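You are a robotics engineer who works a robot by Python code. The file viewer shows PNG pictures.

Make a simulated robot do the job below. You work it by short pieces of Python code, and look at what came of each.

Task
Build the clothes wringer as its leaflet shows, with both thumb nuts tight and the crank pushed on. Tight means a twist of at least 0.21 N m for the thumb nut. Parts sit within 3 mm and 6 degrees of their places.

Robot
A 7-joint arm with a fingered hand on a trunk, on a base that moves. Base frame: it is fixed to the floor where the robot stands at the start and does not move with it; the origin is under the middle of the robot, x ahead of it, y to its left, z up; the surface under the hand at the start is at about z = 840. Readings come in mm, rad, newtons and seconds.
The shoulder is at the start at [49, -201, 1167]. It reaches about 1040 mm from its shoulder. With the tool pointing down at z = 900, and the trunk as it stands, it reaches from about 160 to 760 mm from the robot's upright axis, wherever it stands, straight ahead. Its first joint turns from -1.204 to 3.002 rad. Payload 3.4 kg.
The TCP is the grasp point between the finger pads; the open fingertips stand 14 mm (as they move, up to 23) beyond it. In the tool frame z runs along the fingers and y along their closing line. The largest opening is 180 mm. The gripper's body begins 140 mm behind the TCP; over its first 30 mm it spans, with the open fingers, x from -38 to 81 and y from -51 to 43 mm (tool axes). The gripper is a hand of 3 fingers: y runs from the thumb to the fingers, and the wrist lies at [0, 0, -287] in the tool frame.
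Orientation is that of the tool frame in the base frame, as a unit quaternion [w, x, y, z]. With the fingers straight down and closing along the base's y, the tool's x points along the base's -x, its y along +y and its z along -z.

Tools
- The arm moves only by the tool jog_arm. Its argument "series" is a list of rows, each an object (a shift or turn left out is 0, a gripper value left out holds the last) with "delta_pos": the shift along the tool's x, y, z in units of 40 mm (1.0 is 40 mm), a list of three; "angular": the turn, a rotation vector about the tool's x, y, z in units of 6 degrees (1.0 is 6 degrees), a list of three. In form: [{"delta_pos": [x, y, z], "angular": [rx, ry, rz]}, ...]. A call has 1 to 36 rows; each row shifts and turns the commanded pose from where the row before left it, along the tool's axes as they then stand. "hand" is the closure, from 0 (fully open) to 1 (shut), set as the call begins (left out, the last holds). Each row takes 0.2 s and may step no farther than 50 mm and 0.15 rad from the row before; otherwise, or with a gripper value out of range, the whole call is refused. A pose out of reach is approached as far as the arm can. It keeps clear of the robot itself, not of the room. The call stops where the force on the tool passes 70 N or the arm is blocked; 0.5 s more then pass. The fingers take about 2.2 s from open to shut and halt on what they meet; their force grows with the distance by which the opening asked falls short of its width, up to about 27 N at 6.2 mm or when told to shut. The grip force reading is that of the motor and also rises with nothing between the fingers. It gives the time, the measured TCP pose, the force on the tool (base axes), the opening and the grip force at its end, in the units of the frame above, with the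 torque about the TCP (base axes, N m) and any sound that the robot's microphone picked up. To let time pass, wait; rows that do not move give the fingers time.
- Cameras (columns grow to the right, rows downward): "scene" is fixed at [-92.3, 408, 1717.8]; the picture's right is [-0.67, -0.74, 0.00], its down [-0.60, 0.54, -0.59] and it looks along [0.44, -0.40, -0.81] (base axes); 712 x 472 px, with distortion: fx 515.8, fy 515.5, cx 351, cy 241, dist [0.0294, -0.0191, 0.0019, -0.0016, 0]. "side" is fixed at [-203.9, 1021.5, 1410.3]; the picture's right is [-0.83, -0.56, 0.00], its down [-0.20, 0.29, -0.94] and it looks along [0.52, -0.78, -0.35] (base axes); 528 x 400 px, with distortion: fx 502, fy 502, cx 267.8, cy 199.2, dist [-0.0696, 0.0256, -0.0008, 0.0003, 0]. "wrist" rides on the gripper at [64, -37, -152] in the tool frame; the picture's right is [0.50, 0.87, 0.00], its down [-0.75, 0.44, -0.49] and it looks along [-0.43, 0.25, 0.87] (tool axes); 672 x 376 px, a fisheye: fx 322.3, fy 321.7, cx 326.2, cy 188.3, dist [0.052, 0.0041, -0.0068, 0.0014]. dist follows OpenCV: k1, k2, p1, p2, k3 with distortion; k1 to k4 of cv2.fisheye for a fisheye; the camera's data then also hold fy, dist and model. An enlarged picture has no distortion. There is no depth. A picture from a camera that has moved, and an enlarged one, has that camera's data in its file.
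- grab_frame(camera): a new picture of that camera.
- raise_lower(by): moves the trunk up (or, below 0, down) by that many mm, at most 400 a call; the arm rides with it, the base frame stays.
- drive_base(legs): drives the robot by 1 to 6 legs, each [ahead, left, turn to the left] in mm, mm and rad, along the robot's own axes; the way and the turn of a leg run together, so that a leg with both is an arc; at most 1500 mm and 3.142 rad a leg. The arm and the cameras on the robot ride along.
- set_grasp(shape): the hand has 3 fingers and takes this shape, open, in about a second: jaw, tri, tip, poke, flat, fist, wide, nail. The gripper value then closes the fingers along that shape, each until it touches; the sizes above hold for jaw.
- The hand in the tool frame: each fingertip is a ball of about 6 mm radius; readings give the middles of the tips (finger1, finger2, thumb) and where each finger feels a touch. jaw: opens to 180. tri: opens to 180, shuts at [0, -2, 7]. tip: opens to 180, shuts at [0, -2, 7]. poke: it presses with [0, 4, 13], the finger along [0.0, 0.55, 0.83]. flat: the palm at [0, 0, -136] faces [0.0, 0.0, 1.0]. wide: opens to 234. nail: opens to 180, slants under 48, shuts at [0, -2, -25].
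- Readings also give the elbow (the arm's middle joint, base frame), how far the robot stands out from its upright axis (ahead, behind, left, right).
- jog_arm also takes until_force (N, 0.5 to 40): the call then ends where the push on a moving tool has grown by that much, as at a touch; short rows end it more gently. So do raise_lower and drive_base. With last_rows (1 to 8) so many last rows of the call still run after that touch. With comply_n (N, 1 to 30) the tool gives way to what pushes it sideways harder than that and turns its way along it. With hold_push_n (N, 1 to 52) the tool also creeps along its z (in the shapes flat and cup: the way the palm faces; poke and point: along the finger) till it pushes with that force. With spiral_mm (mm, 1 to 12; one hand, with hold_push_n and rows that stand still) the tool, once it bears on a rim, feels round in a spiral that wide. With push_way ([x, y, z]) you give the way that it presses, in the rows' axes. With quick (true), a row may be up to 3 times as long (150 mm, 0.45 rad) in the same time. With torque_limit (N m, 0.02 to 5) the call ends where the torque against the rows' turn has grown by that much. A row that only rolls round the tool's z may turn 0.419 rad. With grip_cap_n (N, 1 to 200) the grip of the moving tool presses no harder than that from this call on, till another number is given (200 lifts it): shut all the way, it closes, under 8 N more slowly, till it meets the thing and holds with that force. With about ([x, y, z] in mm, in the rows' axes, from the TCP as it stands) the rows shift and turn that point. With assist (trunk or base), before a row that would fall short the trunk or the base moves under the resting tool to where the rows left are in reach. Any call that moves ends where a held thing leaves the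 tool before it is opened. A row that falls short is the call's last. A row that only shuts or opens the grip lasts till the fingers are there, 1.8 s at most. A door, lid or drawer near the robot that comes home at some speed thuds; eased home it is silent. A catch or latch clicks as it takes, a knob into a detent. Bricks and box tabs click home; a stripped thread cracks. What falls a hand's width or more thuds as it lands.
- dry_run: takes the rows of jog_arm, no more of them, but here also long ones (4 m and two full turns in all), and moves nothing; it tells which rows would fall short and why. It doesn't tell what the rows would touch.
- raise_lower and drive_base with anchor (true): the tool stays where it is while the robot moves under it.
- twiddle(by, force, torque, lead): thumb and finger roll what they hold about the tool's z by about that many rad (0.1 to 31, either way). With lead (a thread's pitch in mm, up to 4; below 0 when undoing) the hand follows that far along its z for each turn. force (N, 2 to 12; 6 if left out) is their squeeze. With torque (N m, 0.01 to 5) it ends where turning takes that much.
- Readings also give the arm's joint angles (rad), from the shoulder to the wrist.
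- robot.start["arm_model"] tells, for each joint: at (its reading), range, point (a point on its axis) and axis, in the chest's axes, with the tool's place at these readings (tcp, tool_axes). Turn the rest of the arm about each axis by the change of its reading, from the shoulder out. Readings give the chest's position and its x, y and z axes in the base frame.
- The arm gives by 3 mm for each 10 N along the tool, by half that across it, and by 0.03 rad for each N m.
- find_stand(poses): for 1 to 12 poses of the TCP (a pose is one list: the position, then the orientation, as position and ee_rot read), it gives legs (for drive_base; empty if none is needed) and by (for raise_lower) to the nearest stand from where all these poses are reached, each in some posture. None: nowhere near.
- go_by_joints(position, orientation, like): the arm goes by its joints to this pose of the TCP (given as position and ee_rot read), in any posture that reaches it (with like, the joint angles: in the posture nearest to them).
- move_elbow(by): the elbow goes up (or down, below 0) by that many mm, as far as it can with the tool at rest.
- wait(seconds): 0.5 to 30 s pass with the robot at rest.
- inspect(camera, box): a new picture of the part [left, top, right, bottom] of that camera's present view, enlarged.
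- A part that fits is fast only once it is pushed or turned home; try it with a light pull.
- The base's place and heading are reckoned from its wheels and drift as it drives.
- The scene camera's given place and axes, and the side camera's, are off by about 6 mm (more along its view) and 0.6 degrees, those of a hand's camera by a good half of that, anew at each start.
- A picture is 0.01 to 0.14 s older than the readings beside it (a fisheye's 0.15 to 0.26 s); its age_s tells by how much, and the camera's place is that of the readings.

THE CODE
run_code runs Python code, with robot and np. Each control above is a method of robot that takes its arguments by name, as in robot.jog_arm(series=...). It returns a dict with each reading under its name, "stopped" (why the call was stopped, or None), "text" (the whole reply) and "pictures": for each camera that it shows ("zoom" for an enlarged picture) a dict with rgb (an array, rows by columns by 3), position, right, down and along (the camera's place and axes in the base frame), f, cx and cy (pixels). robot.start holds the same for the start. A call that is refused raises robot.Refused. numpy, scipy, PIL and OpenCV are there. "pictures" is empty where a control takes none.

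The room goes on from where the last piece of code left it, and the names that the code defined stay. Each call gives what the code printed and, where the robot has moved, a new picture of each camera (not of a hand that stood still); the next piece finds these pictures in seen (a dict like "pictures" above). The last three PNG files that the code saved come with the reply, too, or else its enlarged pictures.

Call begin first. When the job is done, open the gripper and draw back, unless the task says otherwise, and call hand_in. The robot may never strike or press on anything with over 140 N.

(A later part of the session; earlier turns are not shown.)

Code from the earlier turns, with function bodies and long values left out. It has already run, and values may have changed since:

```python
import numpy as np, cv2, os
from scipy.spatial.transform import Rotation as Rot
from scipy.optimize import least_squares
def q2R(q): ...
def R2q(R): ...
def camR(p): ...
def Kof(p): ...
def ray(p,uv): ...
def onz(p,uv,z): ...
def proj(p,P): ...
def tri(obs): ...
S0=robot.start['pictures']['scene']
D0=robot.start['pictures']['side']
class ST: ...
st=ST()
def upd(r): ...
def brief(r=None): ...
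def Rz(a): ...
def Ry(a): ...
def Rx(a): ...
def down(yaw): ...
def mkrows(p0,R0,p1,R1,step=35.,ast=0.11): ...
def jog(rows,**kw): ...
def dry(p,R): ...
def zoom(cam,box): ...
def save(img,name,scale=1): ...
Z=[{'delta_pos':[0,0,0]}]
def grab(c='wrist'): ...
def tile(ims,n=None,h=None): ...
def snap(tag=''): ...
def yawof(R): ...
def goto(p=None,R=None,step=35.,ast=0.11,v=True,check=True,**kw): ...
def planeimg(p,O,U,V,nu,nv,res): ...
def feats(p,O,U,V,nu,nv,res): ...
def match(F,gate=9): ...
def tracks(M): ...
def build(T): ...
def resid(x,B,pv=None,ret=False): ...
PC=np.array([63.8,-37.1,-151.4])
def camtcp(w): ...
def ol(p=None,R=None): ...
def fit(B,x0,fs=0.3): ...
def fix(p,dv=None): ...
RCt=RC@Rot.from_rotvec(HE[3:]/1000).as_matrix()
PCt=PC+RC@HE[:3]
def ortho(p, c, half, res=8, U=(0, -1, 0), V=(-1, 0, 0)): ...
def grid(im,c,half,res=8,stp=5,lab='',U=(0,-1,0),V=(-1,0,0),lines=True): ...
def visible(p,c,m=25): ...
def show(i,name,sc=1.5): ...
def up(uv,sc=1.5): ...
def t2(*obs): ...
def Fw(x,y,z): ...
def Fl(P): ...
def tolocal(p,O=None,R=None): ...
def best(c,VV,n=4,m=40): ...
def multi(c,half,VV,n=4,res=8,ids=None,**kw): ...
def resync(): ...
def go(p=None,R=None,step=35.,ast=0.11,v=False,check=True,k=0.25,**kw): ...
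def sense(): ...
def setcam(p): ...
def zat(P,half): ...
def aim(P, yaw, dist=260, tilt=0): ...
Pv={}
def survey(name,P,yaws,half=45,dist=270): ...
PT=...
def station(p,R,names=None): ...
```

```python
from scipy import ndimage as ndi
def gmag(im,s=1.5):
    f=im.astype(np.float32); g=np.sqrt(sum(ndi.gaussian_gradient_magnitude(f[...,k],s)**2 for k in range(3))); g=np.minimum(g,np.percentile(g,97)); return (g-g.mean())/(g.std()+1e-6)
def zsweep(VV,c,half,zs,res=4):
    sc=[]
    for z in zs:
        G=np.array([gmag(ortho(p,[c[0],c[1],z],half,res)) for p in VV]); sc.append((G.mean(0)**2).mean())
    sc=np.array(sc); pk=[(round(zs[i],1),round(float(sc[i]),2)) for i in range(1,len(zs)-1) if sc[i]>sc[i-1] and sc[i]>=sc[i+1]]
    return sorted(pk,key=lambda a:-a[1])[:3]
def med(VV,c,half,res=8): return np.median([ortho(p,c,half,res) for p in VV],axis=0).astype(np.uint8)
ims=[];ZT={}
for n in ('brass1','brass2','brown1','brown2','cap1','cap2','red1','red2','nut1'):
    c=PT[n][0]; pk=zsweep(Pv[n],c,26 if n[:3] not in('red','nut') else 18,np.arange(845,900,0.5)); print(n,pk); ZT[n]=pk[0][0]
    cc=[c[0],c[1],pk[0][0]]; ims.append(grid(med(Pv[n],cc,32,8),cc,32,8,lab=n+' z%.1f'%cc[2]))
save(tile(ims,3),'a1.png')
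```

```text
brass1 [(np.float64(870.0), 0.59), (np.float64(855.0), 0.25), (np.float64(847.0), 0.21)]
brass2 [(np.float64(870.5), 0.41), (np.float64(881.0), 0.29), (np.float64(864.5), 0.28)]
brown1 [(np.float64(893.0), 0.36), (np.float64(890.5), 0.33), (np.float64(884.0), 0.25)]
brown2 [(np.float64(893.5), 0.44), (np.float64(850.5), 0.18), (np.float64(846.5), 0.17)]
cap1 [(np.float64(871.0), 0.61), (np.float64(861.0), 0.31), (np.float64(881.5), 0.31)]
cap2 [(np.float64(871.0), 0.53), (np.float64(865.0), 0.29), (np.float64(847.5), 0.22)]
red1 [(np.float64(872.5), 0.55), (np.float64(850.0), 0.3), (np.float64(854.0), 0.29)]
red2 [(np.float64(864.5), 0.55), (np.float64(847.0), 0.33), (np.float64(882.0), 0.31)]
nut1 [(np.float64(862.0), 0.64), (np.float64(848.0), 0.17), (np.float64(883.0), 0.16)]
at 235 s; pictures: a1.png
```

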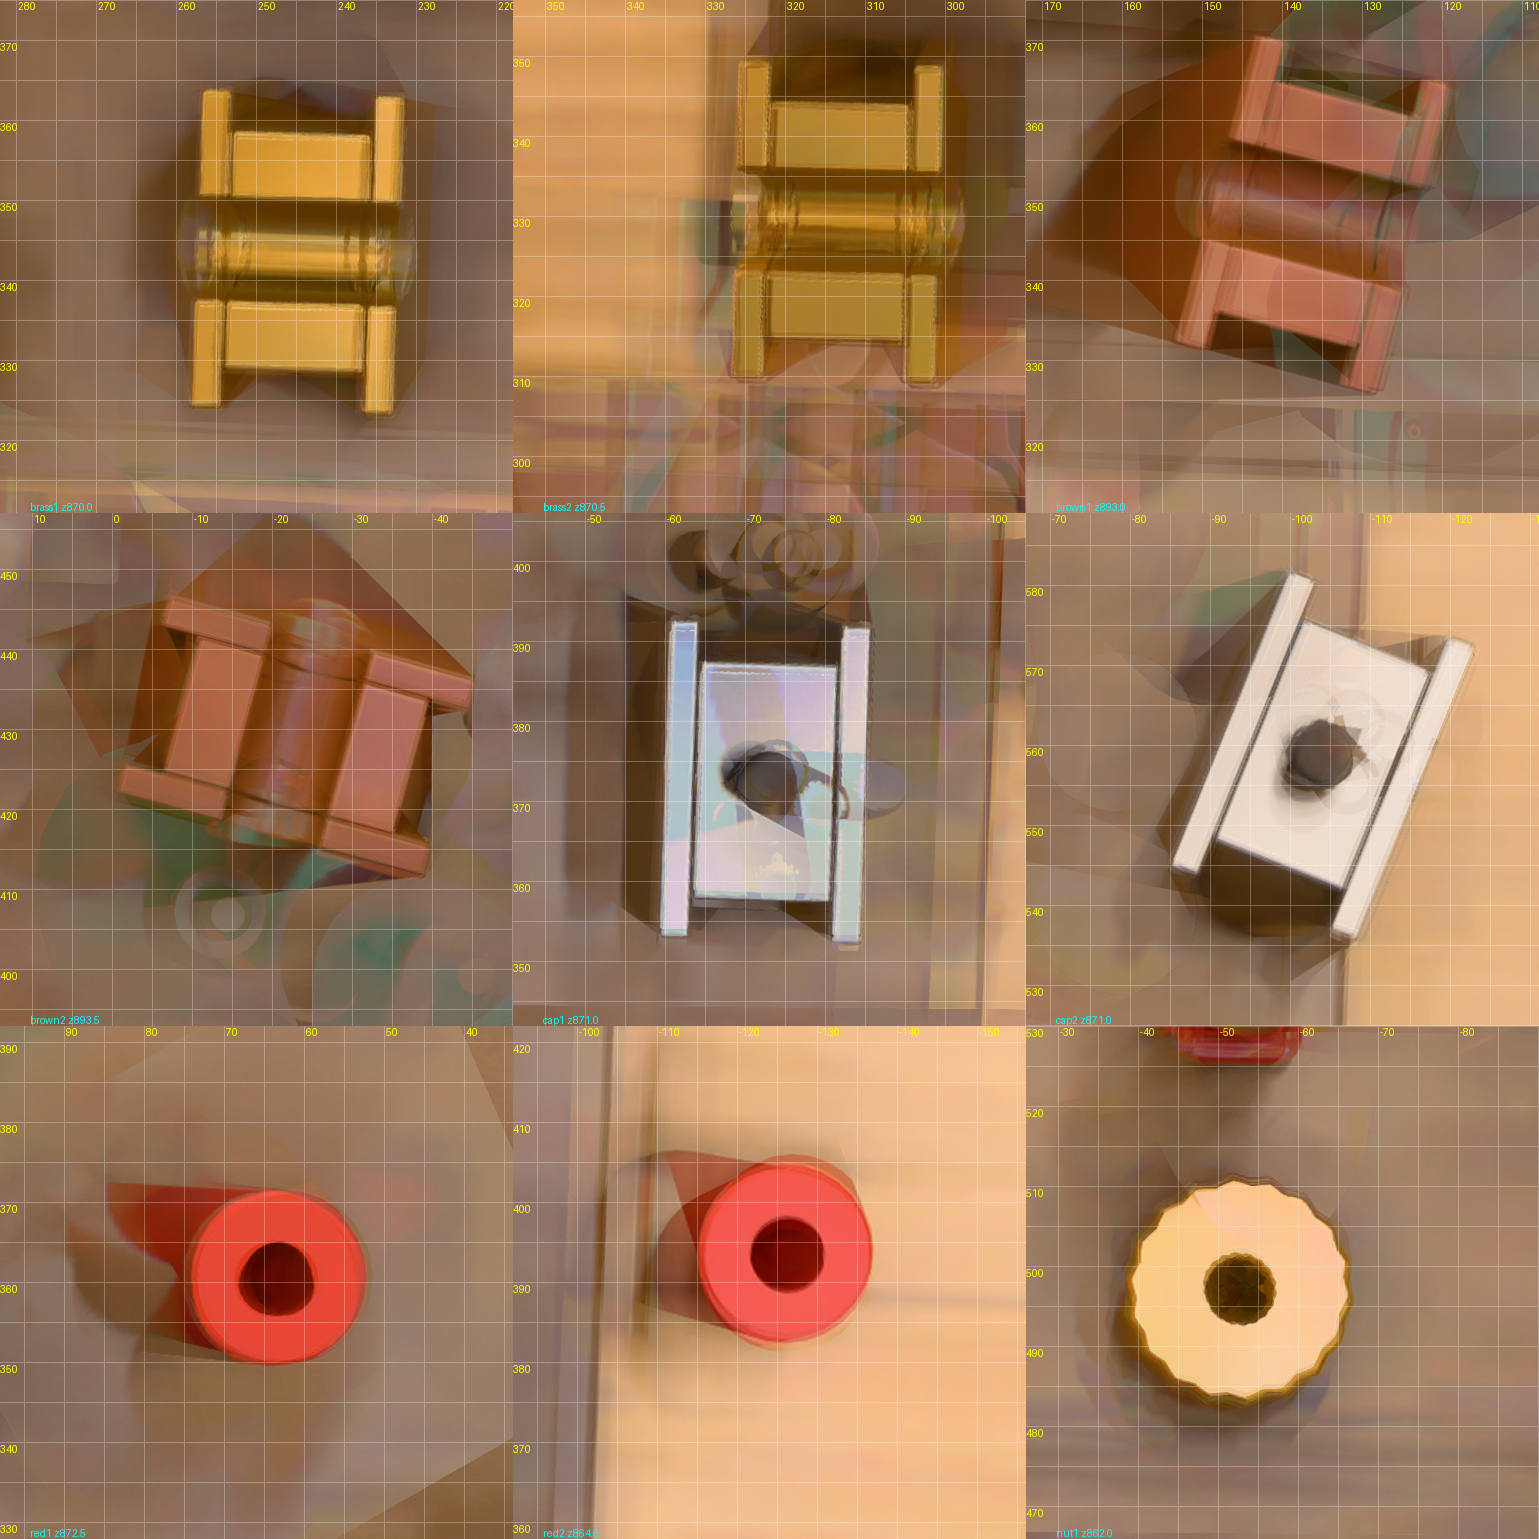

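```python
go([480,230,1100],down(60))
go([380,270,1200],down(-53+0))
print(st.r['joint angles'])
def hand(h,n=2,**kw):
    return upd(robot.jog_arm(series=Z*n,hand=float(h),**kw))
def sideprof(lab,half=(70,75),cz=-50):
    upd(robot.wait(seconds=0.6))
    c=st.cp+st.cR@np.array([0,-50,cz]); uv=proj(D0,c); h=48
    z=zoom('side',[uv[0]-h,max(0,uv[1]-h),uv[0]+h,uv[1]+h]); q=tolocal(z,st.cp,st.cR)
    cc=np.array([0,-50,cz]); kw=dict(U=(0,1,0),V=(0,0,1))
    print(lab,st.r['width'],st.r['fingertips'][2])
    return grid(ortho(q,cc,half,4,**kw),cc,half,4,stp=10,lab=lab,**kw)
d=st.cp-D0['position']; print(np.degrees(np.arctan2(d[1],d[0])), st.cR[:,0])
ims=[sideprof('open')]
upd(robot.set_grasp(shape='jaw'))
for h in (0.45,0.65,0.78,0.88):
    hand(h,4); ims.append(sideprof('jaw %.2f'%h))
upd(robot.set_grasp(shape='nail')); hand(0.85,10); ims.append(sideprof('nail .85'))
save(tile(ims,3),'a1.png')
```

```text
[2.019, -0.199, -1.433, 1.548, 1.993, -1.628, 1.147]
-52.15591651462708 [-0.6  0.8 -0. ]
open 179.3 [0.0, -95.7, 7.5]
jaw 0.45 98.4 [0.2, -55.6, 7.7]
jaw 0.65 63.3 [0.0, -37.8, 7.3]
jaw 0.78 37.2 [0.3, -26.7, 9.2]
jaw 0.88 21.0 [0.2, -17.3, 6.8]
nail .85 27.6 [0.1, -19.8, -25.7]
at 257 s; pictures: scene, wrist, side, a1.png
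```

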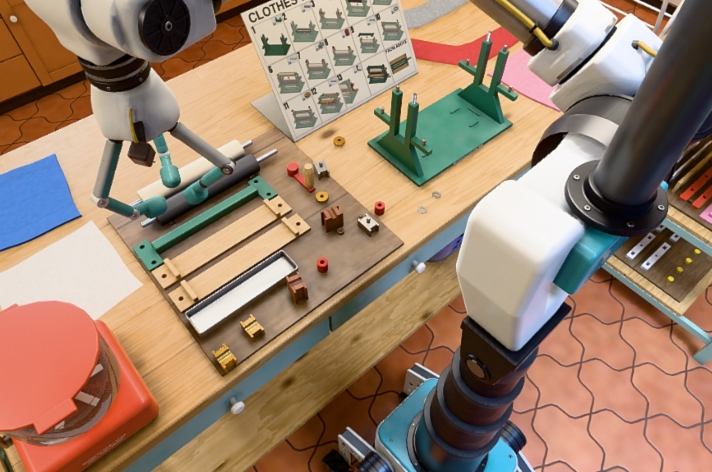

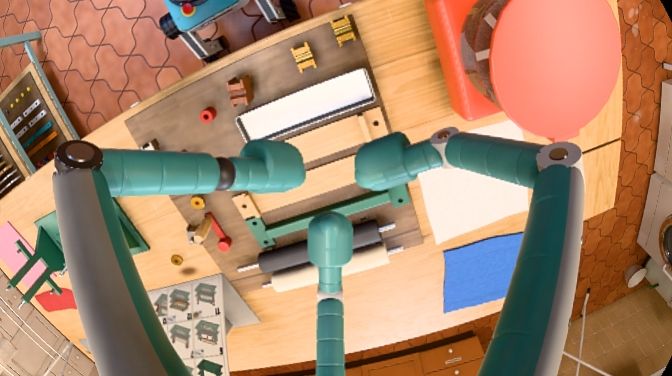

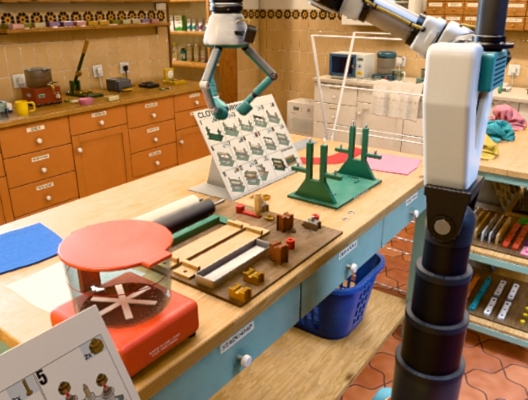

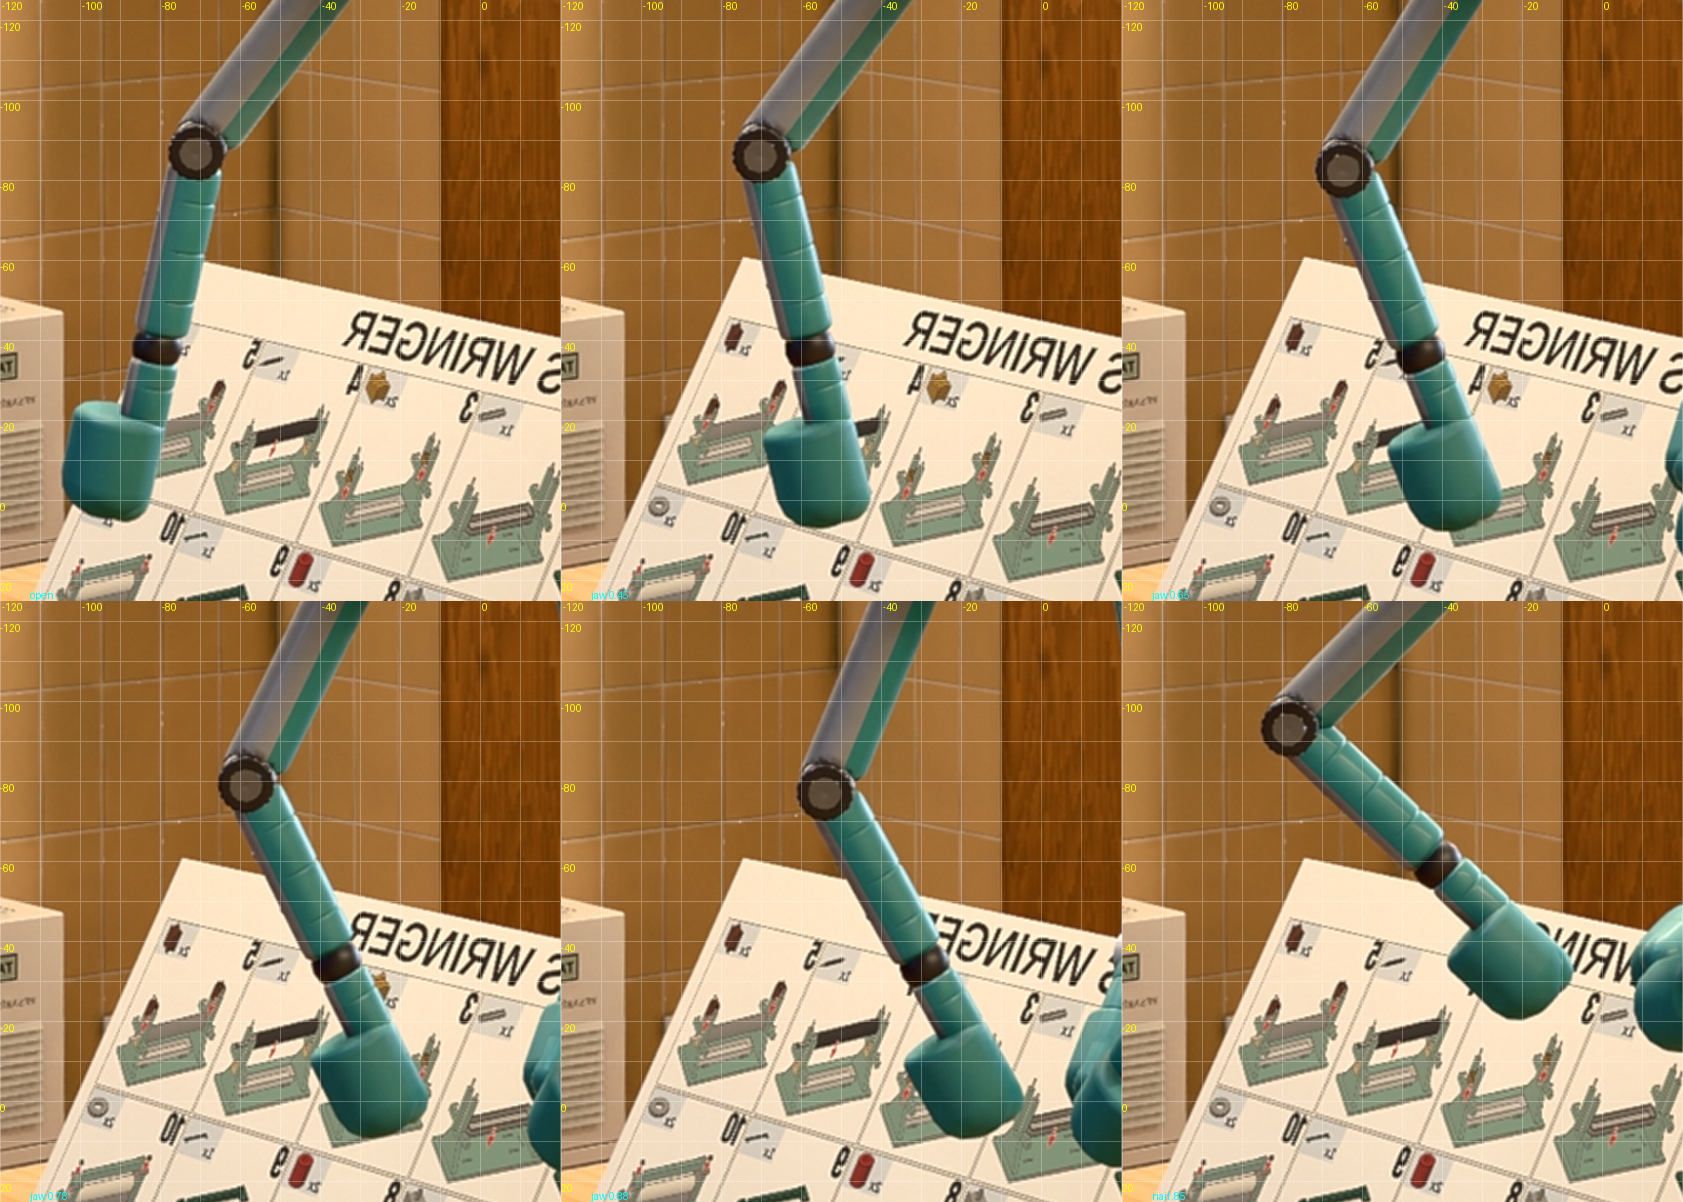

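```python
go([480,100,1100],down(-30))
upd(robot.set_grasp(shape='jaw')); hand(0.88,10)
go([490,-165,1080],down(-30))
go([490,-165,880],down(-30),v=True)
def touch(d,F=3,step=2.,**kw):
    d=np.array(d,float); rows=mkrows(st.cp,st.cR,st.cp+d,st.cR,step)
    r=jog(rows,until_force=F,**kw)
    if r['stopped']: 
        st.cp=st.p.copy()
    else: st.cp=st.cp+d
    return r
r=touch([0,0,-35],2,1.5); print(r['text'])
sense(); print(st.r['text'], st.fp)
save(tile([zoom('wrist',[250,100,410,260])['rgb'],zoom('side',[250,165,320,225])['rgb'],zoom('scene',[315,115,395,195])['rgb']],3,500),'a1.png')
```

```text
t 269.0 pos [489.3, -166.9, 880.7] yaw -29.8 z [-0. -0. -1.] F [-0.3, 0.4, -0.8] T [0.01, 0.0, -0.02] w 21.7 g 0.0 stop None {}
clock: 273.4
position: [489.2, -166.9, 854.3]
ee_rot: [0.0, 0.257, 0.966, 0.0]
contact_force: [0.1, 1.3, 0.4]
wrist_torque: [0.01, 0.04, 0.0]
width: 21.7
finger_force: 0.0
shape: jaw
fingertips: [[15.8, 9.0, 6.5], [-15.6, 8.8, 7.6], [-0.7, -16.7, 6.5]]
touch: [[15.1, 8.1, 13.8], -, -]
joint angles: [1.456, 0.838, -1.82, 2.098, 1.309, -1.321, 0.257]
elbow: [299.7, -464.9, 1242.9]
joints allow a turn about the tool's z of: [2.793, -3.316]
trunk travel left (down, up): [-392.0, 151.0]
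robot x, y, heading: [-1.5, -2.5, 0.001]
stands out: [558.0, 256.0, 239.0, 546.0]
chest position: [7.7, -4.9, 1286.0]
chest axes: [[0.9998, 0.0001, -0.0202], [0.0, 1.0, 0.0041], [0.0202, -0.0041, 0.9998]]
stopped in row 20: the force on the tool changed by as much as was asked; the commanded pose now lies on the row's line, as far along as the tool got
clock: 273.9
position: [489.3, -166.9, 854.3]
ee_rot: [0.0, 0.257, 0.966, 0.0]
contact_force: [-0.7, 0.4, 1.0]
mean force: [0.07, 0.01, 1.02]
wrist_torque: [0.04, -0.02, -0.03]
width: 21.7
finger_force: 0.0
shape: jaw
fingertips: [[15.8, 9.0, 6.5], [-15.6, 8.8, 7.6], [-0.7, -16.7, 6.5]]
touch: [[15.2, 7.4, 15.2], -, -]
joint angles: [1.456, 0.838, -1.82, 2.098, 1.309, -1.321, 0.258]
elbow: [299.7, -464.9, 1242.9]
trunk travel left (down, up): [-392.0, 151.0]
robot x, y, heading: [-1.5, -2.5, 0.001]
stands out: [558.0, 256.0, 239.0, 546.0]
chest position: [7.7, -4.9, 1286.0]
chest axes: [[0.9998, 0.0001, -0.0203], [0.0, 1.0, 0.0041], [0.0203, -0.0041, 0.9998]] [ 489.49 -166.57  854.45]
at 274 s; pictures: scene, wrist, side, a1.png
```

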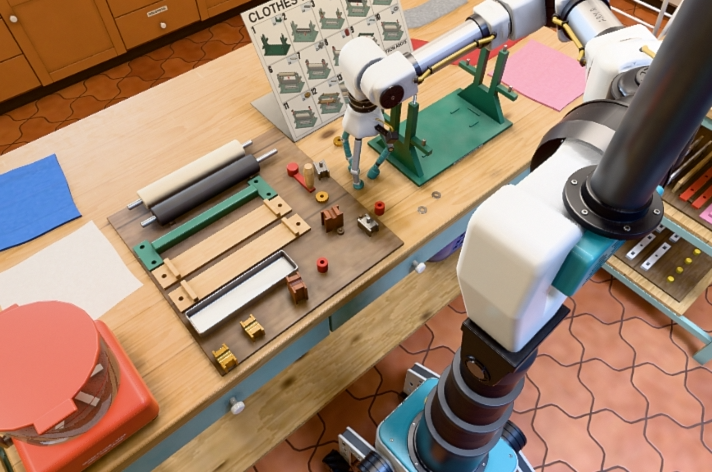

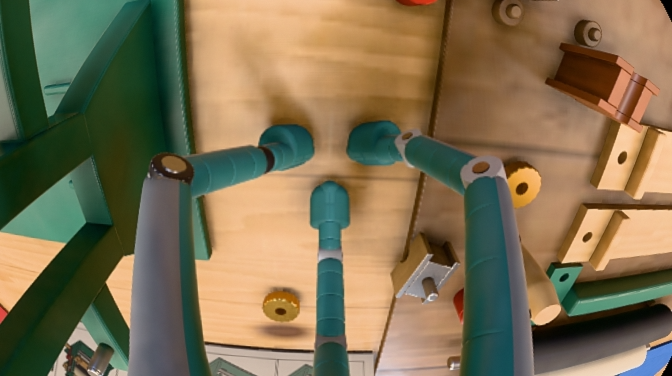

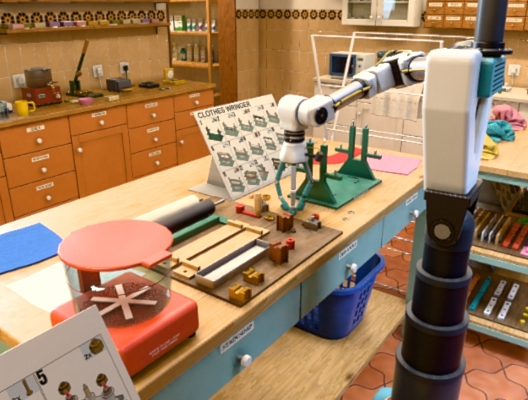

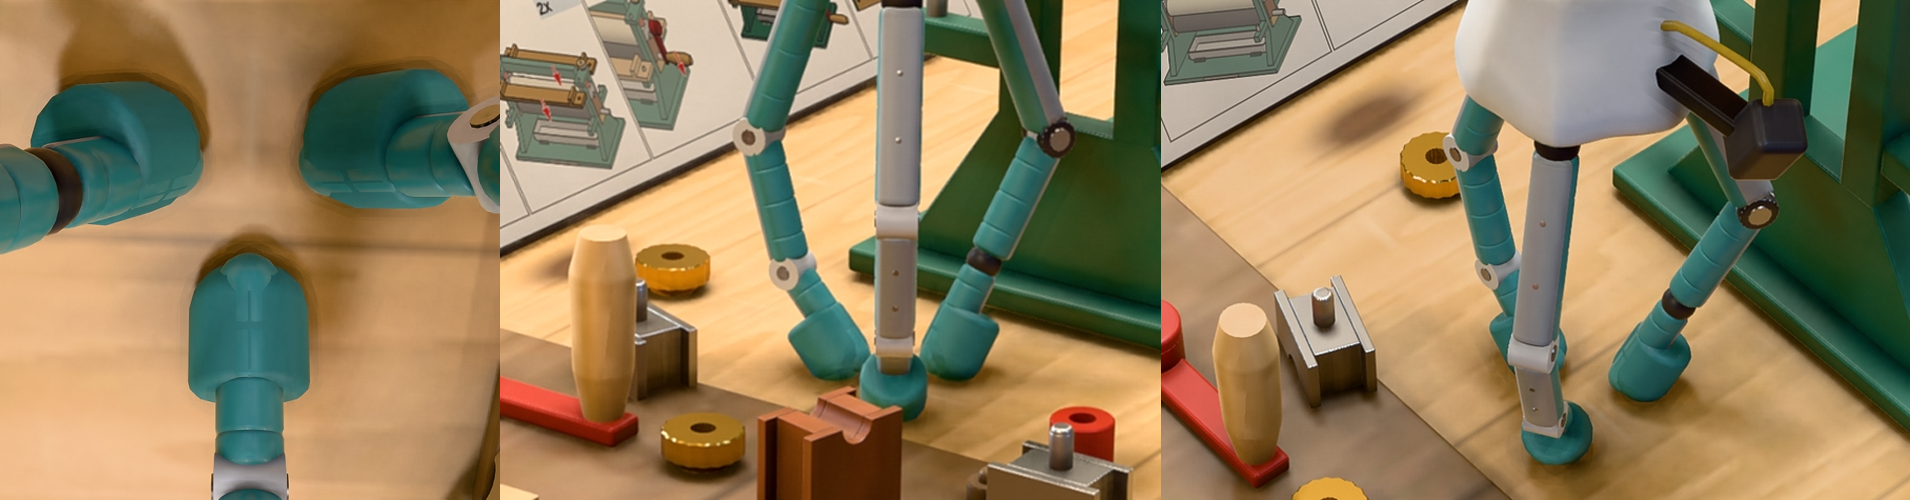

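```python
go(st.cp+[0,0,100],k=0)
ims=[]
for n,h in (('trayL',35),('trayR',35),('brL',35),('brR',35)):
    c=PT[n][0]; pk=zsweep(Pv[n],c,h,np.arange(845,890,0.5)); print(n,pk)
for n,z in (('trayL',None),('trayR',None)):
    c=PT[n][0]; z=zsweep(Pv[n],c,35,np.arange(855,890,0.5))[0][0]
    cc=[c[0],c[1],z]; ims.append(grid(med(Pv[n],cc,45,7),cc,45,7,lab=n+' z%.1f'%cc[2]))
save(tile(ims,2),'a1.png')
ims=[]
for n,c in (('brL',(610,290)),('brR',(600,15))):
    z=zsweep(Pv[n],c,(15,35),np.arange(848,862,0.5))[0][0]
    cc=[c[0],c[1],z]; ims.append(grid(med(Pv[n],cc,(35,50),7),cc,(35,50),7,lab=n+' z%.1f'%cc[2]))
for n,c in (('boL',(510,300)),('boR',(500,25))):
    pk=zsweep(Pv[n],c,(15,50),np.arange(848,875,0.5)); print(pk); z=pk[0][0]
    cc=[c[0],c[1],z]; ims.append(grid(med(Pv[n],cc,(35,70),5),cc,(35,70),5,lab=n+' z%.1f'%cc[2]))
save(tile(ims,4),'a2.png')
```

```text
trayL [(np.float64(870.0), 0.53), (np.float64(853.0), 0.36), (np.float64(886.5), 0.23)]
trayR [(np.float64(869.5), 0.53), (np.float64(854.0), 0.36), (np.float64(856.0), 0.35)]
brL [(np.float64(856.5), 0.71), (np.float64(866.0), 0.45), (np.float64(887.5), 0.32)]
brR [(np.float64(857.5), 0.56)]
[(np.float64(857.5), 0.58), (np.float64(867.0), 0.29)]
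[(np.float64(857.5), 0.58), (np.float64(874.0), 0.1)]
at 275 s; pictures: scene, wrist, side, a1.png, a2.png
```

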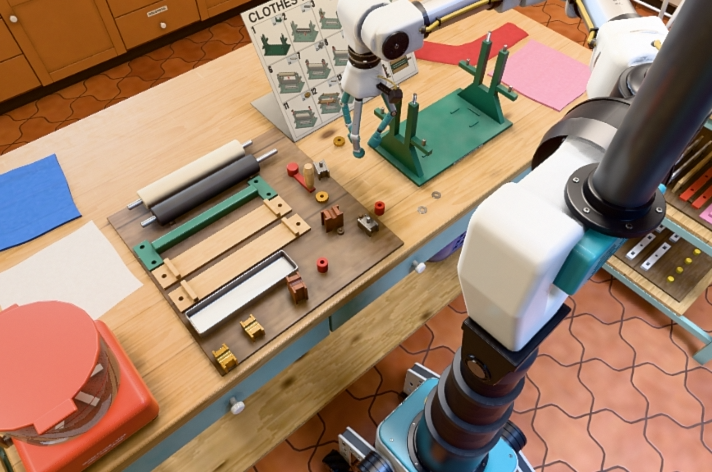

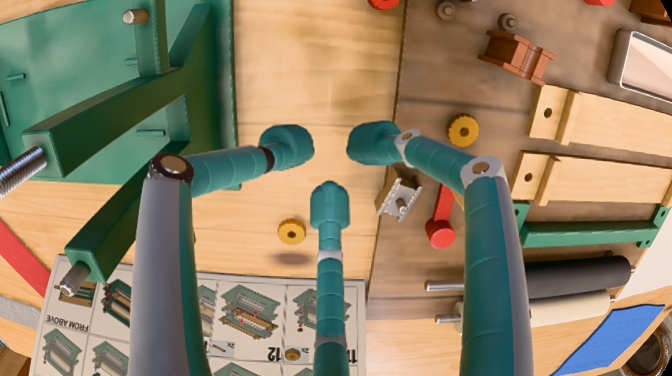

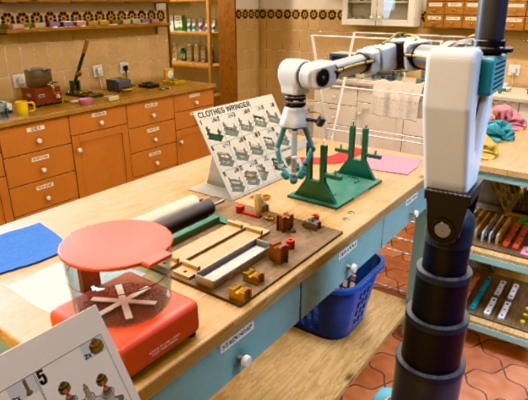

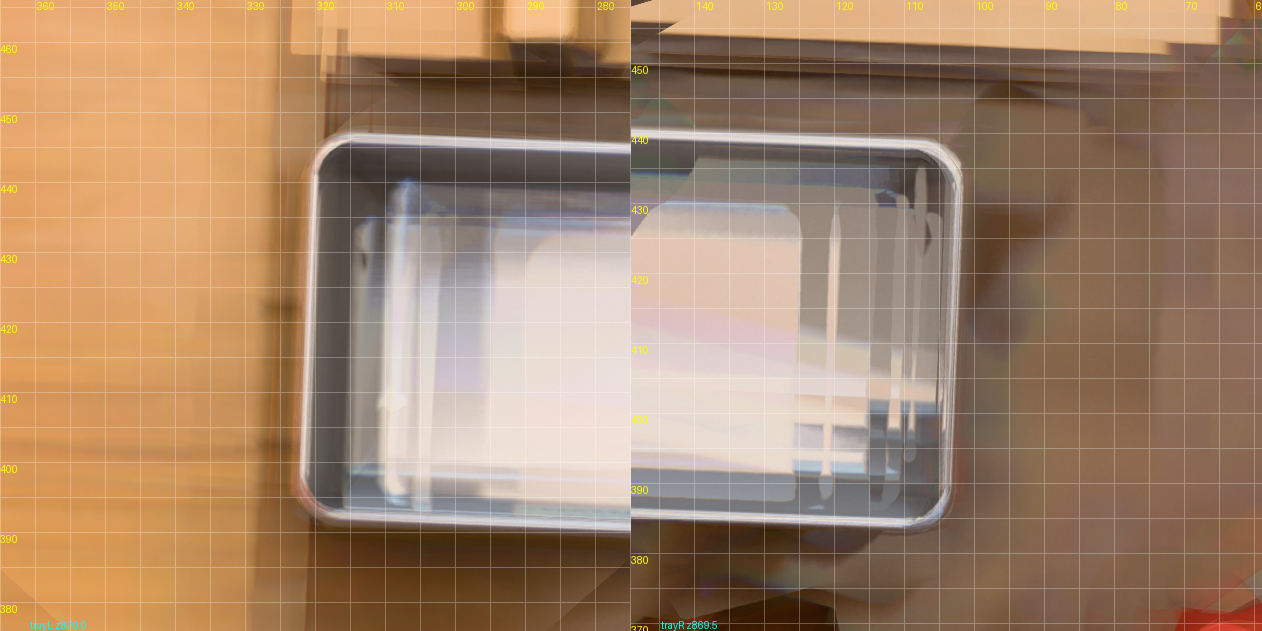

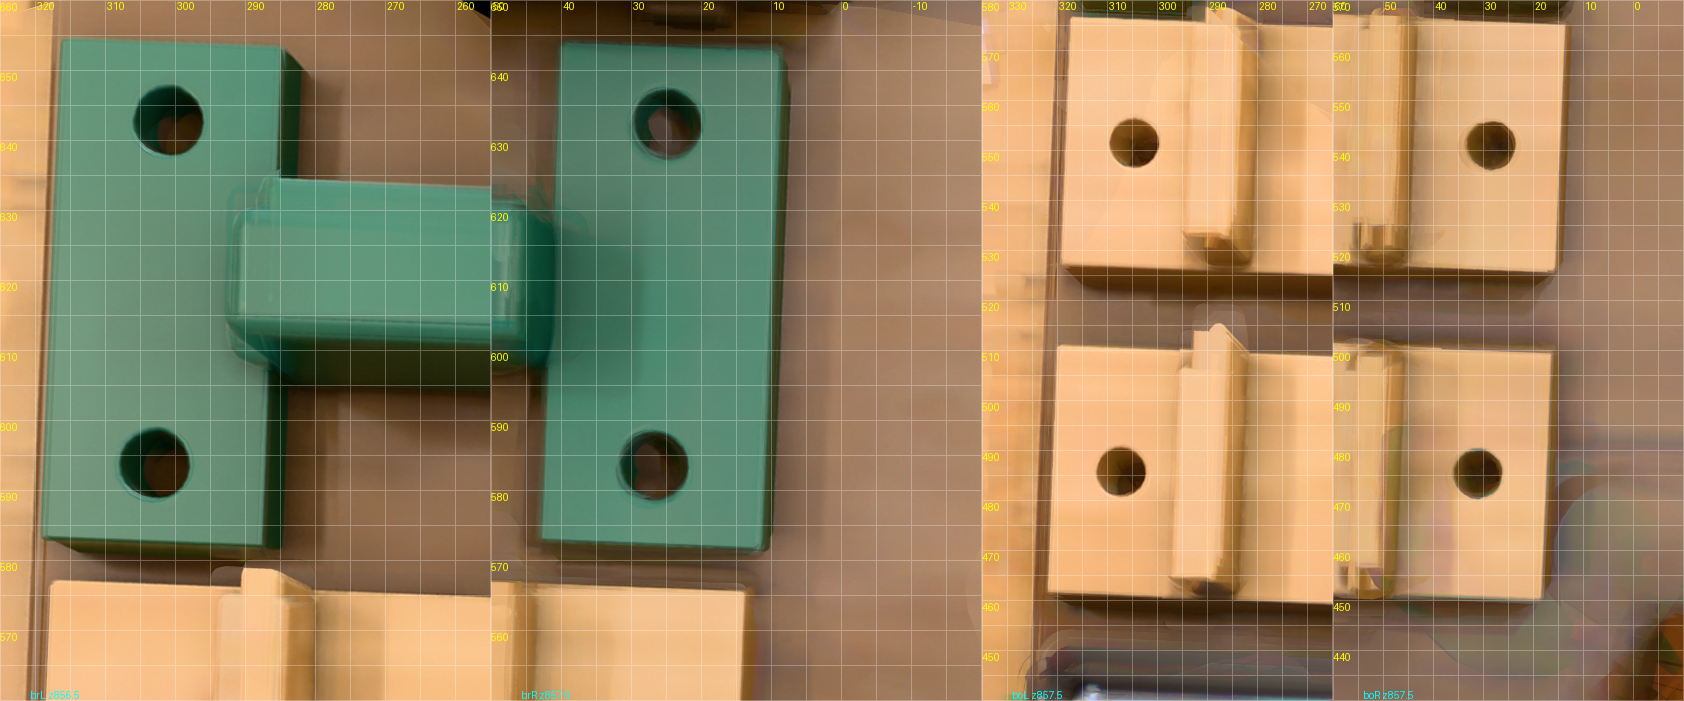

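```python
def seg(a,b,n=None,m=0.6):
    a=np.array(a,float);b=np.array(b,float);L=np.linalg.norm(b-a);t=(b-a)/L; n=n or max(2,int(L/1.0))
    s_=np.linspace(m,L-m,n); return np.c_[a+s_[:,None]*t,np.tile(t,(n,1))]
def circ(c,r,n=48,a0=0,a1=360,ax=2):
    a=np.radians(np.linspace(a0,a1,n,endpoint=(a1-a0)<360)); P=np.c_[r*np.cos(a),r*np.sin(a),0*a]; Tn=np.c_[-np.sin(a),np.cos(a),0*a]
    if ax==1: P=P[:,[0,2,1]];Tn=Tn[:,[0,2,1]]
    return np.c_[P+np.array(c,float),Tn]
def rect(x0,x1,y0,y1,z,m=0.8): return np.vstack([seg((x0,y0,z),(x1,y0,z),m=m),seg((x1,y0,z),(x1,y1,z),m=m),seg((x1,y1,z),(x0,y1,z),m=m),seg((x0,y1,z),(x0,y0,z),m=m)])
def pj(p,P):
    if 'dist' in p: return proj(p,P).reshape(-1,2)
    c=(P-p['position'])@camR(p); return np.c_[c[:,0]/c[:,2]*p['f']+p['cx'],c[:,1]/c[:,2]*p['f']+p['cy']]
def poseM(x):  # x,y,z,yaw,rx,ry (deg)
    return np.array(x[:3],float),Rz(x[3])@Rx(x[4])@Ry(x[5])
def teal(im):
    h=cv2.cvtColor(im,cv2.COLOR_RGB2HSV); return cv2.dilate(cv2.morphologyEx(((h[...,0]>=85)&(h[...,0]<=100)&(h[...,1]>70)).astype(np.uint8),cv2.MORPH_OPEN,np.ones((5,5))),np.ones((7,7)))>0
def efit(VV,model,x0,free=(0,1,3),rng=(2.0,1.0,0.5),mask=True,prior=None,sg=1.2,v=True):
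    x=np.array(x0,float); free=list(free); G=[]
    for p in VV:
        f=p['rgb'].astype(np.float32); G.append((np.stack([ndi.gaussian_filter(f[...,k],sg) for k in range(3)],-1),teal(p['rgb']) if mask else None))
    for rg in rng:
        t,R=poseM(x); D=[]
        for p,(f,mk) in zip(VV,G):
            mo=model(p,x) if callable(model) else model
            P=mo[:,:3]@R.T+t; Tn=mo[:,3:6]@R.T; u=pj(p,P); tt=pj(p,P+0.1*Tn)-u; tt/=np.linalg.norm(tt,axis=1,keepdims=True)+1e-9; nn=np.c_[-tt[:,1],tt[:,0]]
            sc=p['f']/np.median((P-p['position'])@p['along']); ss=np.arange(-rg*sc-1,rg*sc+1.01,0.5)
            Q=u[:,None]+ss[None,:,None]*nn[:,None]; H,W=f.shape[:2]
            ok=(Q[...,0].min(1)>1)&(Q[...,0].max(1)<W-2)&(Q[...,1].min(1)>1)&(Q[...,1].max(1)<H-2)
            pr=np.stack([ndi.map_coordinates(f[...,k],[Q[...,1],Q[...,0]],order=1,mode='nearest') for k in range(3)],-1)
            g=np.linalg.norm(np.gradient(pr,axis=1),axis=2)*2; gw=g*np.exp(-0.5*(ss/(rg*sc*1.0))**2)
            j=gw.argmax(1); ii=np.arange(len(j)); ok&=(j>0)&(j<len(ss)-1)&(g[ii,j]>2.5); j=np.clip(j,1,len(ss)-2)
            a,b,c=g[ii,j-1],g[ii,j],g[ii,j+1]; off=ss[j]+0.5*np.clip((a-c)/(2*(a-2*b+c)-1e-6),-1,1)
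            e=u+off[:,None]*nn
            if mk is not None: ok&=~mk[np.clip(e[:,1].astype(int),0,H-1),np.clip(e[:,0].astype(int),0,W-1)]
            D.append((p,mo[ok,:3],e[ok],nn[ok],sc))
        def res(y):
            xx=x.copy(); xx[free]=y; t,R=poseM(xx)
            o=[((pj(p,P@R.T+t)-e)*nn).sum(1)/sc for p,P,e,nn,sc in D if len(P)]
            if prior is not None: o.append((y-np.array(x0,float)[free])/np.array(prior)*0.2)
            return np.concatenate(o)
        s_=least_squares(res,x[free],loss='cauchy',f_scale=max(0.12,rg/5)); x[free]=s_.x
    if v: print('fit',x,'n',len(s_.fun),'med %.2f'%np.median(np.abs(s_.fun)),'in %.2f'%np.mean(np.abs(s_.fun)<0.25))
    return x
def overlay(p,items,sc=1):
    im=p['rgb'].copy()
    if sc!=1: im=cv2.resize(im,None,fx=sc,fy=sc,interpolation=cv2.INTER_CUBIC)
    for k,(mo,x) in enumerate(items):
        mo=mo(p,x) if callable(mo) else mo
        t,R=poseM(x); u=(pj(p,mo[:,:3]@R.T+t)+0.5)*sc-0.5
        for a in u:
            if abs(a).max()<5000: cv2.circle(im,(int(round(a[0]*8)),int(round(a[1]*8))),7,[(0,255,0),(255,0,255),(0,255,255),(255,255,0)][k%4],-1,cv2.LINE_AA,3)
    return im
mTray=rect(-28,28,-109.8,109.8,0,m=7)
xTray=efit(Pv['trayL']+Pv['trayR'],mTray,[415.15,212.5,869.8,-2.19,0,0],rng=(0.6,0.4))
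def tcp_for(x,off,dyaw):  # off: place of the part's origin in the tool frame
    R=down(x[3]+dyaw); return np.array(x[:3])-R@np.array(off,float),R
p,R=tcp_for([415.15,212.5,870,-2.19],[0,-11.3,1],-90); print(p)
go([490,-100,1000],down(-60)); go(p+[0,0,100],R); hand(0.5,8); go(p+[0,0,25],R,v=True); sense()
save(overlay(zat([415,212,870],120),[(mTray,xTray)],1.5),'a1.png')
```

```text
fit [415.42 212.23 869.8   -2.33   0.     0.  ] n 2516 med 0.22 in 0.59
[426.44 212.07 871.  ]
t 283.5 pos [427.8, 214.5, 896.9] yaw -92.3 z [ 0. -0. -1.] F [0.2, -0.8, -0.3] T [0.0, -0.03, -0.01] w 89.2 g 0.0 stop None {}
at 284 s; pictures: scene, wrist, side, a1.png
```

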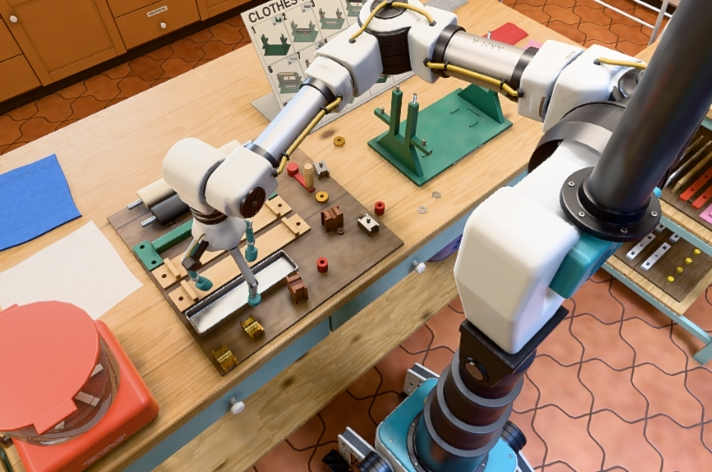

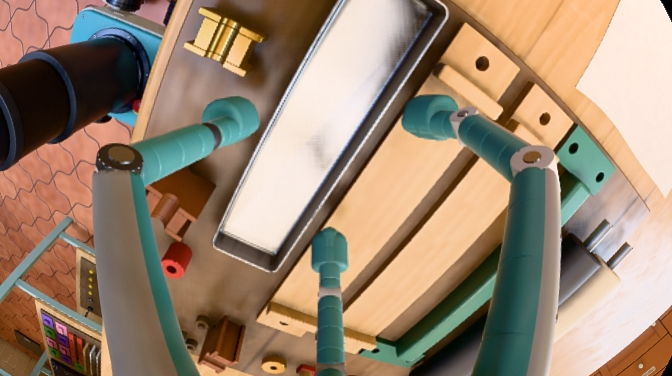

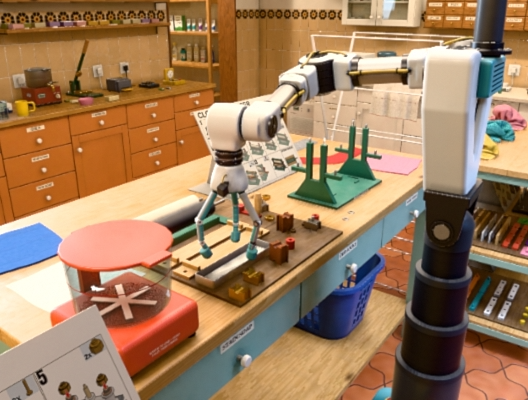

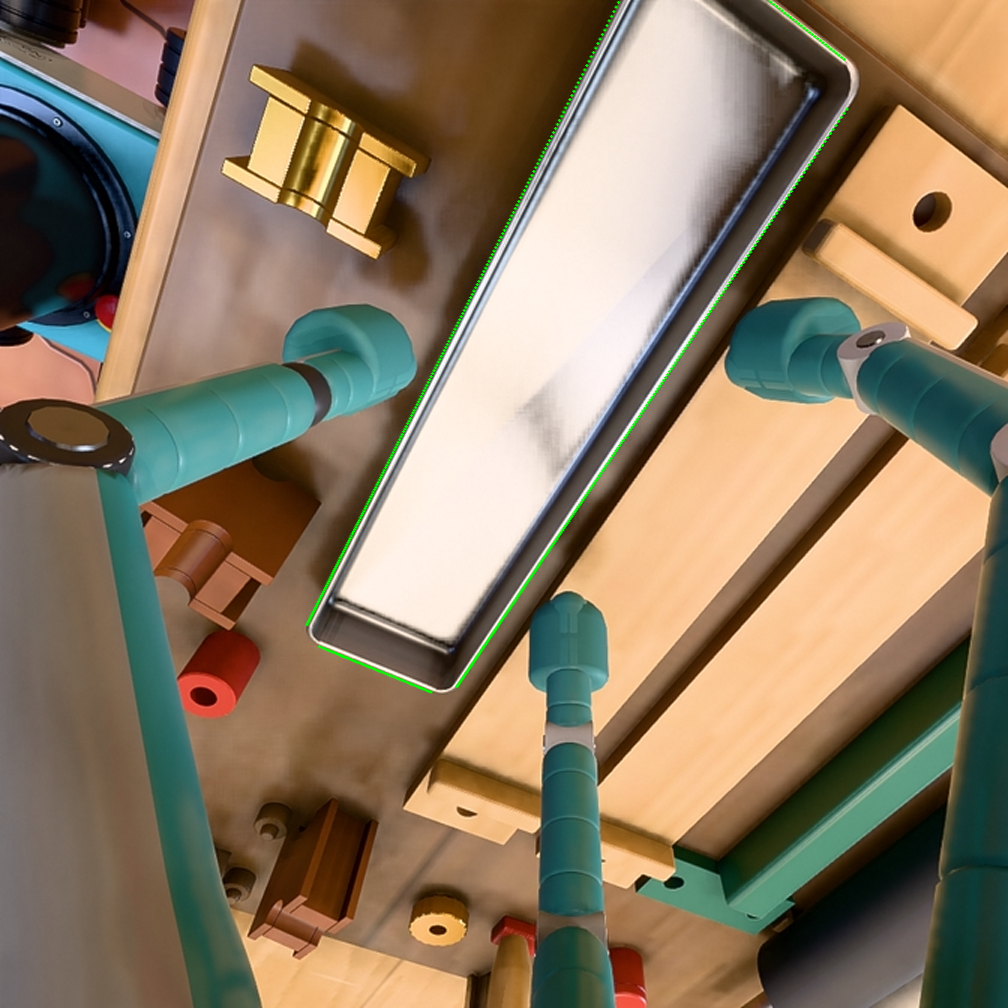

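```python
def skew(v): return np.array([[0,-v[2],v[1]],[v[2],0,-v[0]],[-v[1],v[0],0.]])
st.P=np.diag([4,4,4,25e-6,25e-6,25e-6])
def kf_move(p,R):
    d=p-st.cp; ang=Rot.from_matrix(st.cR.T@R).magnitude(); Fm=np.eye(6); Fm[:3,3:]=-skew(d)
    st.P=Fm@st.P@Fm.T+np.diag([0.01+0.0008*np.linalg.norm(d)+0.05*ang]*3+[2e-9+2e-8*ang]*3); st.cp=np.array(p,float); st.cR=R
def kf_obs(p,R=None,sp=0.55):
    if R is None: H=np.eye(6)[:3]; z=p-st.cp; N=np.eye(3)*sp**2
    else: H=np.eye(6); z=np.r_[p-st.cp,Rot.from_matrix(R@st.cR.T).as_rotvec()]; N=np.diag([sp**2]*3+[0.004**2]*3)
    if np.linalg.norm(z[:3])>5: print('pose off by',z[:3]); st.P[:3,:3]+=np.eye(3)*25
    if R is not None and np.linalg.norm(z[3:])>0.02: print('turn off by',z[3:]); st.P[3:,3:]+=np.eye(3)*4e-4
    K=st.P@H.T@np.linalg.inv(H@st.P@H.T+N); d=K@z; st.P=(np.eye(6)-K@H)@st.P
    st.cp=st.cp+d[:3]; st.cR=Rot.from_rotvec(d[3:]).as_matrix()@st.cR
st.load=np.zeros(3)
def free(r): return np.linalg.norm(np.array(r['contact_force'])-st.load)<3.0
def resync(sp=1.0):
    st.cp=st.p.copy(); st.cR=st.R.copy(); st.P=np.diag([sp**2]*3+[16e-6]*3)
def go(p=None,R=None,step=35.,ast=0.11,v=False,check=True,obs=True,**kw):
    p=st.cp.copy() if p is None else np.array(p,float); R=st.cR if R is None else R
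    rows=mkrows(st.cp,st.cR,p,R,step,ast)
    if check and (np.linalg.norm(p-st.cp)>25 or Rot.from_matrix(st.cR.T@R).magnitude()>0.1):
        t=robot.dry_run(series=mkrows(st.cp,st.cR,p,R))['text'].split('\n')[0]
        if not t.startswith('every row'): raise RuntimeError(t)
    r=jog(rows,**kw)
    if r['stopped']:
        resync(); brief(); raise RuntimeError('STOPPED: '+r['stopped'])
    kf_move(p,R)
    if obs and free(r): kf_obs(st.p,st.R)
    if v: brief()
    return r
def touch(d,F=3,step=2.,**kw):
    d=np.array(d,float); rows=mkrows(st.cp,st.cR,st.cp+d,st.cR,step)
    r=jog(rows,until_force=F,**kw)
    if r['stopped']:
        u=d/np.linalg.norm(d); kf_move(st.cp+u*np.dot(st.p-st.cp,u),st.cR); st.P[:3,:3]+=np.outer(u,u)*1.0
    else: kf_move(st.cp+d,st.cR)
    return r
def sense(obs=True):
    upd(robot.wait(seconds=0.5)); w=grab(); p_,R_=camtcp(w)
    R=Rot.from_matrix([st.R,R_]).mean(weights=[1,1.5]).as_matrix()
    pc=w['position']-R@PC
    if obs and free(st.r): kf_obs(pc)
    st.fp=(pc+st.p)/2; st.fR=R; st.w=setcam(w); return st.w
def brief(r=None):
    r=r or st.r
    R=q2R(r['ee_rot'])
    print('t',r['clock'],'pos',r['position'],'cp',st.cp,'yaw %.1f'%yawof(R),'z',np.round(R[:,2],3).tolist(),'F',r.get('mean force',r['contact_force']),'T',r['wrist_torque'],'w',r['width'],'g',r['finger_force'],'stop',(r['stopped'] or '')[:60], {k:r[k] for k in r if k in('sound','sounds','touch','heard')})
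go(p+[0,0,15],R); sense(); go(p+[0,0,12],R,v=True)
r=touch(p-st.cp,3,3); brief()
r=hand(1,6,grip_cap_n=12); print(r['text'])
sense(); save(overlay(zat([415,212,870],120),[(mTray,xTray)],1.5),'a1.png')
```

```text
t 285.6 pos [425.7, 211.4, 883.5] cp [426.19 211.84 883.17] yaw -92.3 z [0.003, -0.0, -1.0] F [-0.1, 0.5, 0.1] T [0.02, -0.01, 0.04] w 89.2 g 0.0 stop  {}
t 287.0 pos [426.7, 213.0, 872.4] cp [426.44 212.07 871.  ] yaw -92.3 z [0.003, -0.0, -1.0] F [-0.2, -0.4, 0.2] T [-0.01, 0.0, 0.01] w 89.2 g 0.2 stop  {}
clock: 289.2
position: [426.5, 213.0, 872.0]
ee_rot: [0.001, 0.721, 0.693, 0.001]
contact_force: [0.0, -1.0, 0.0]
mean force: [0.14, 0.08, 0.07]
wrist_torque: [-0.02, 0.04, -0.02]
width: 66.3
finger_force: 11.9
shape: jaw
fingertips: [[23.1, 18.1, 5.2], [-25.2, 17.8, 5.5], [0.5, -46.0, 7.1]]
touch: [[22.4, 14.4, 5.1], [-24.7, 14.1, 4.7], [-1.0, -41.7, 6.5]]
joint angles: [1.475, -0.059, -1.798, 1.709, 1.421, -1.374, 1.836]
elbow: [406.3, -147.4, 1234.8]
joints allow a turn about the tool's z of: [1.222, -4.712]
trunk travel left (down, up): [-392.0, 151.0]
robot x, y, heading: [-1.5, -2.5, 0.001]
stands out: [475.0, 256.0, 299.0, 264.0]
chest position: [9.3, -1.9, 1285.6]
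chest axes: [[0.9998, 0.0, -0.0207], [0.0, 1.0, 0.0009], [0.0207, -0.0009, 0.9998]]
at 290 s; pictures: scene, wrist, side, a1.png
```

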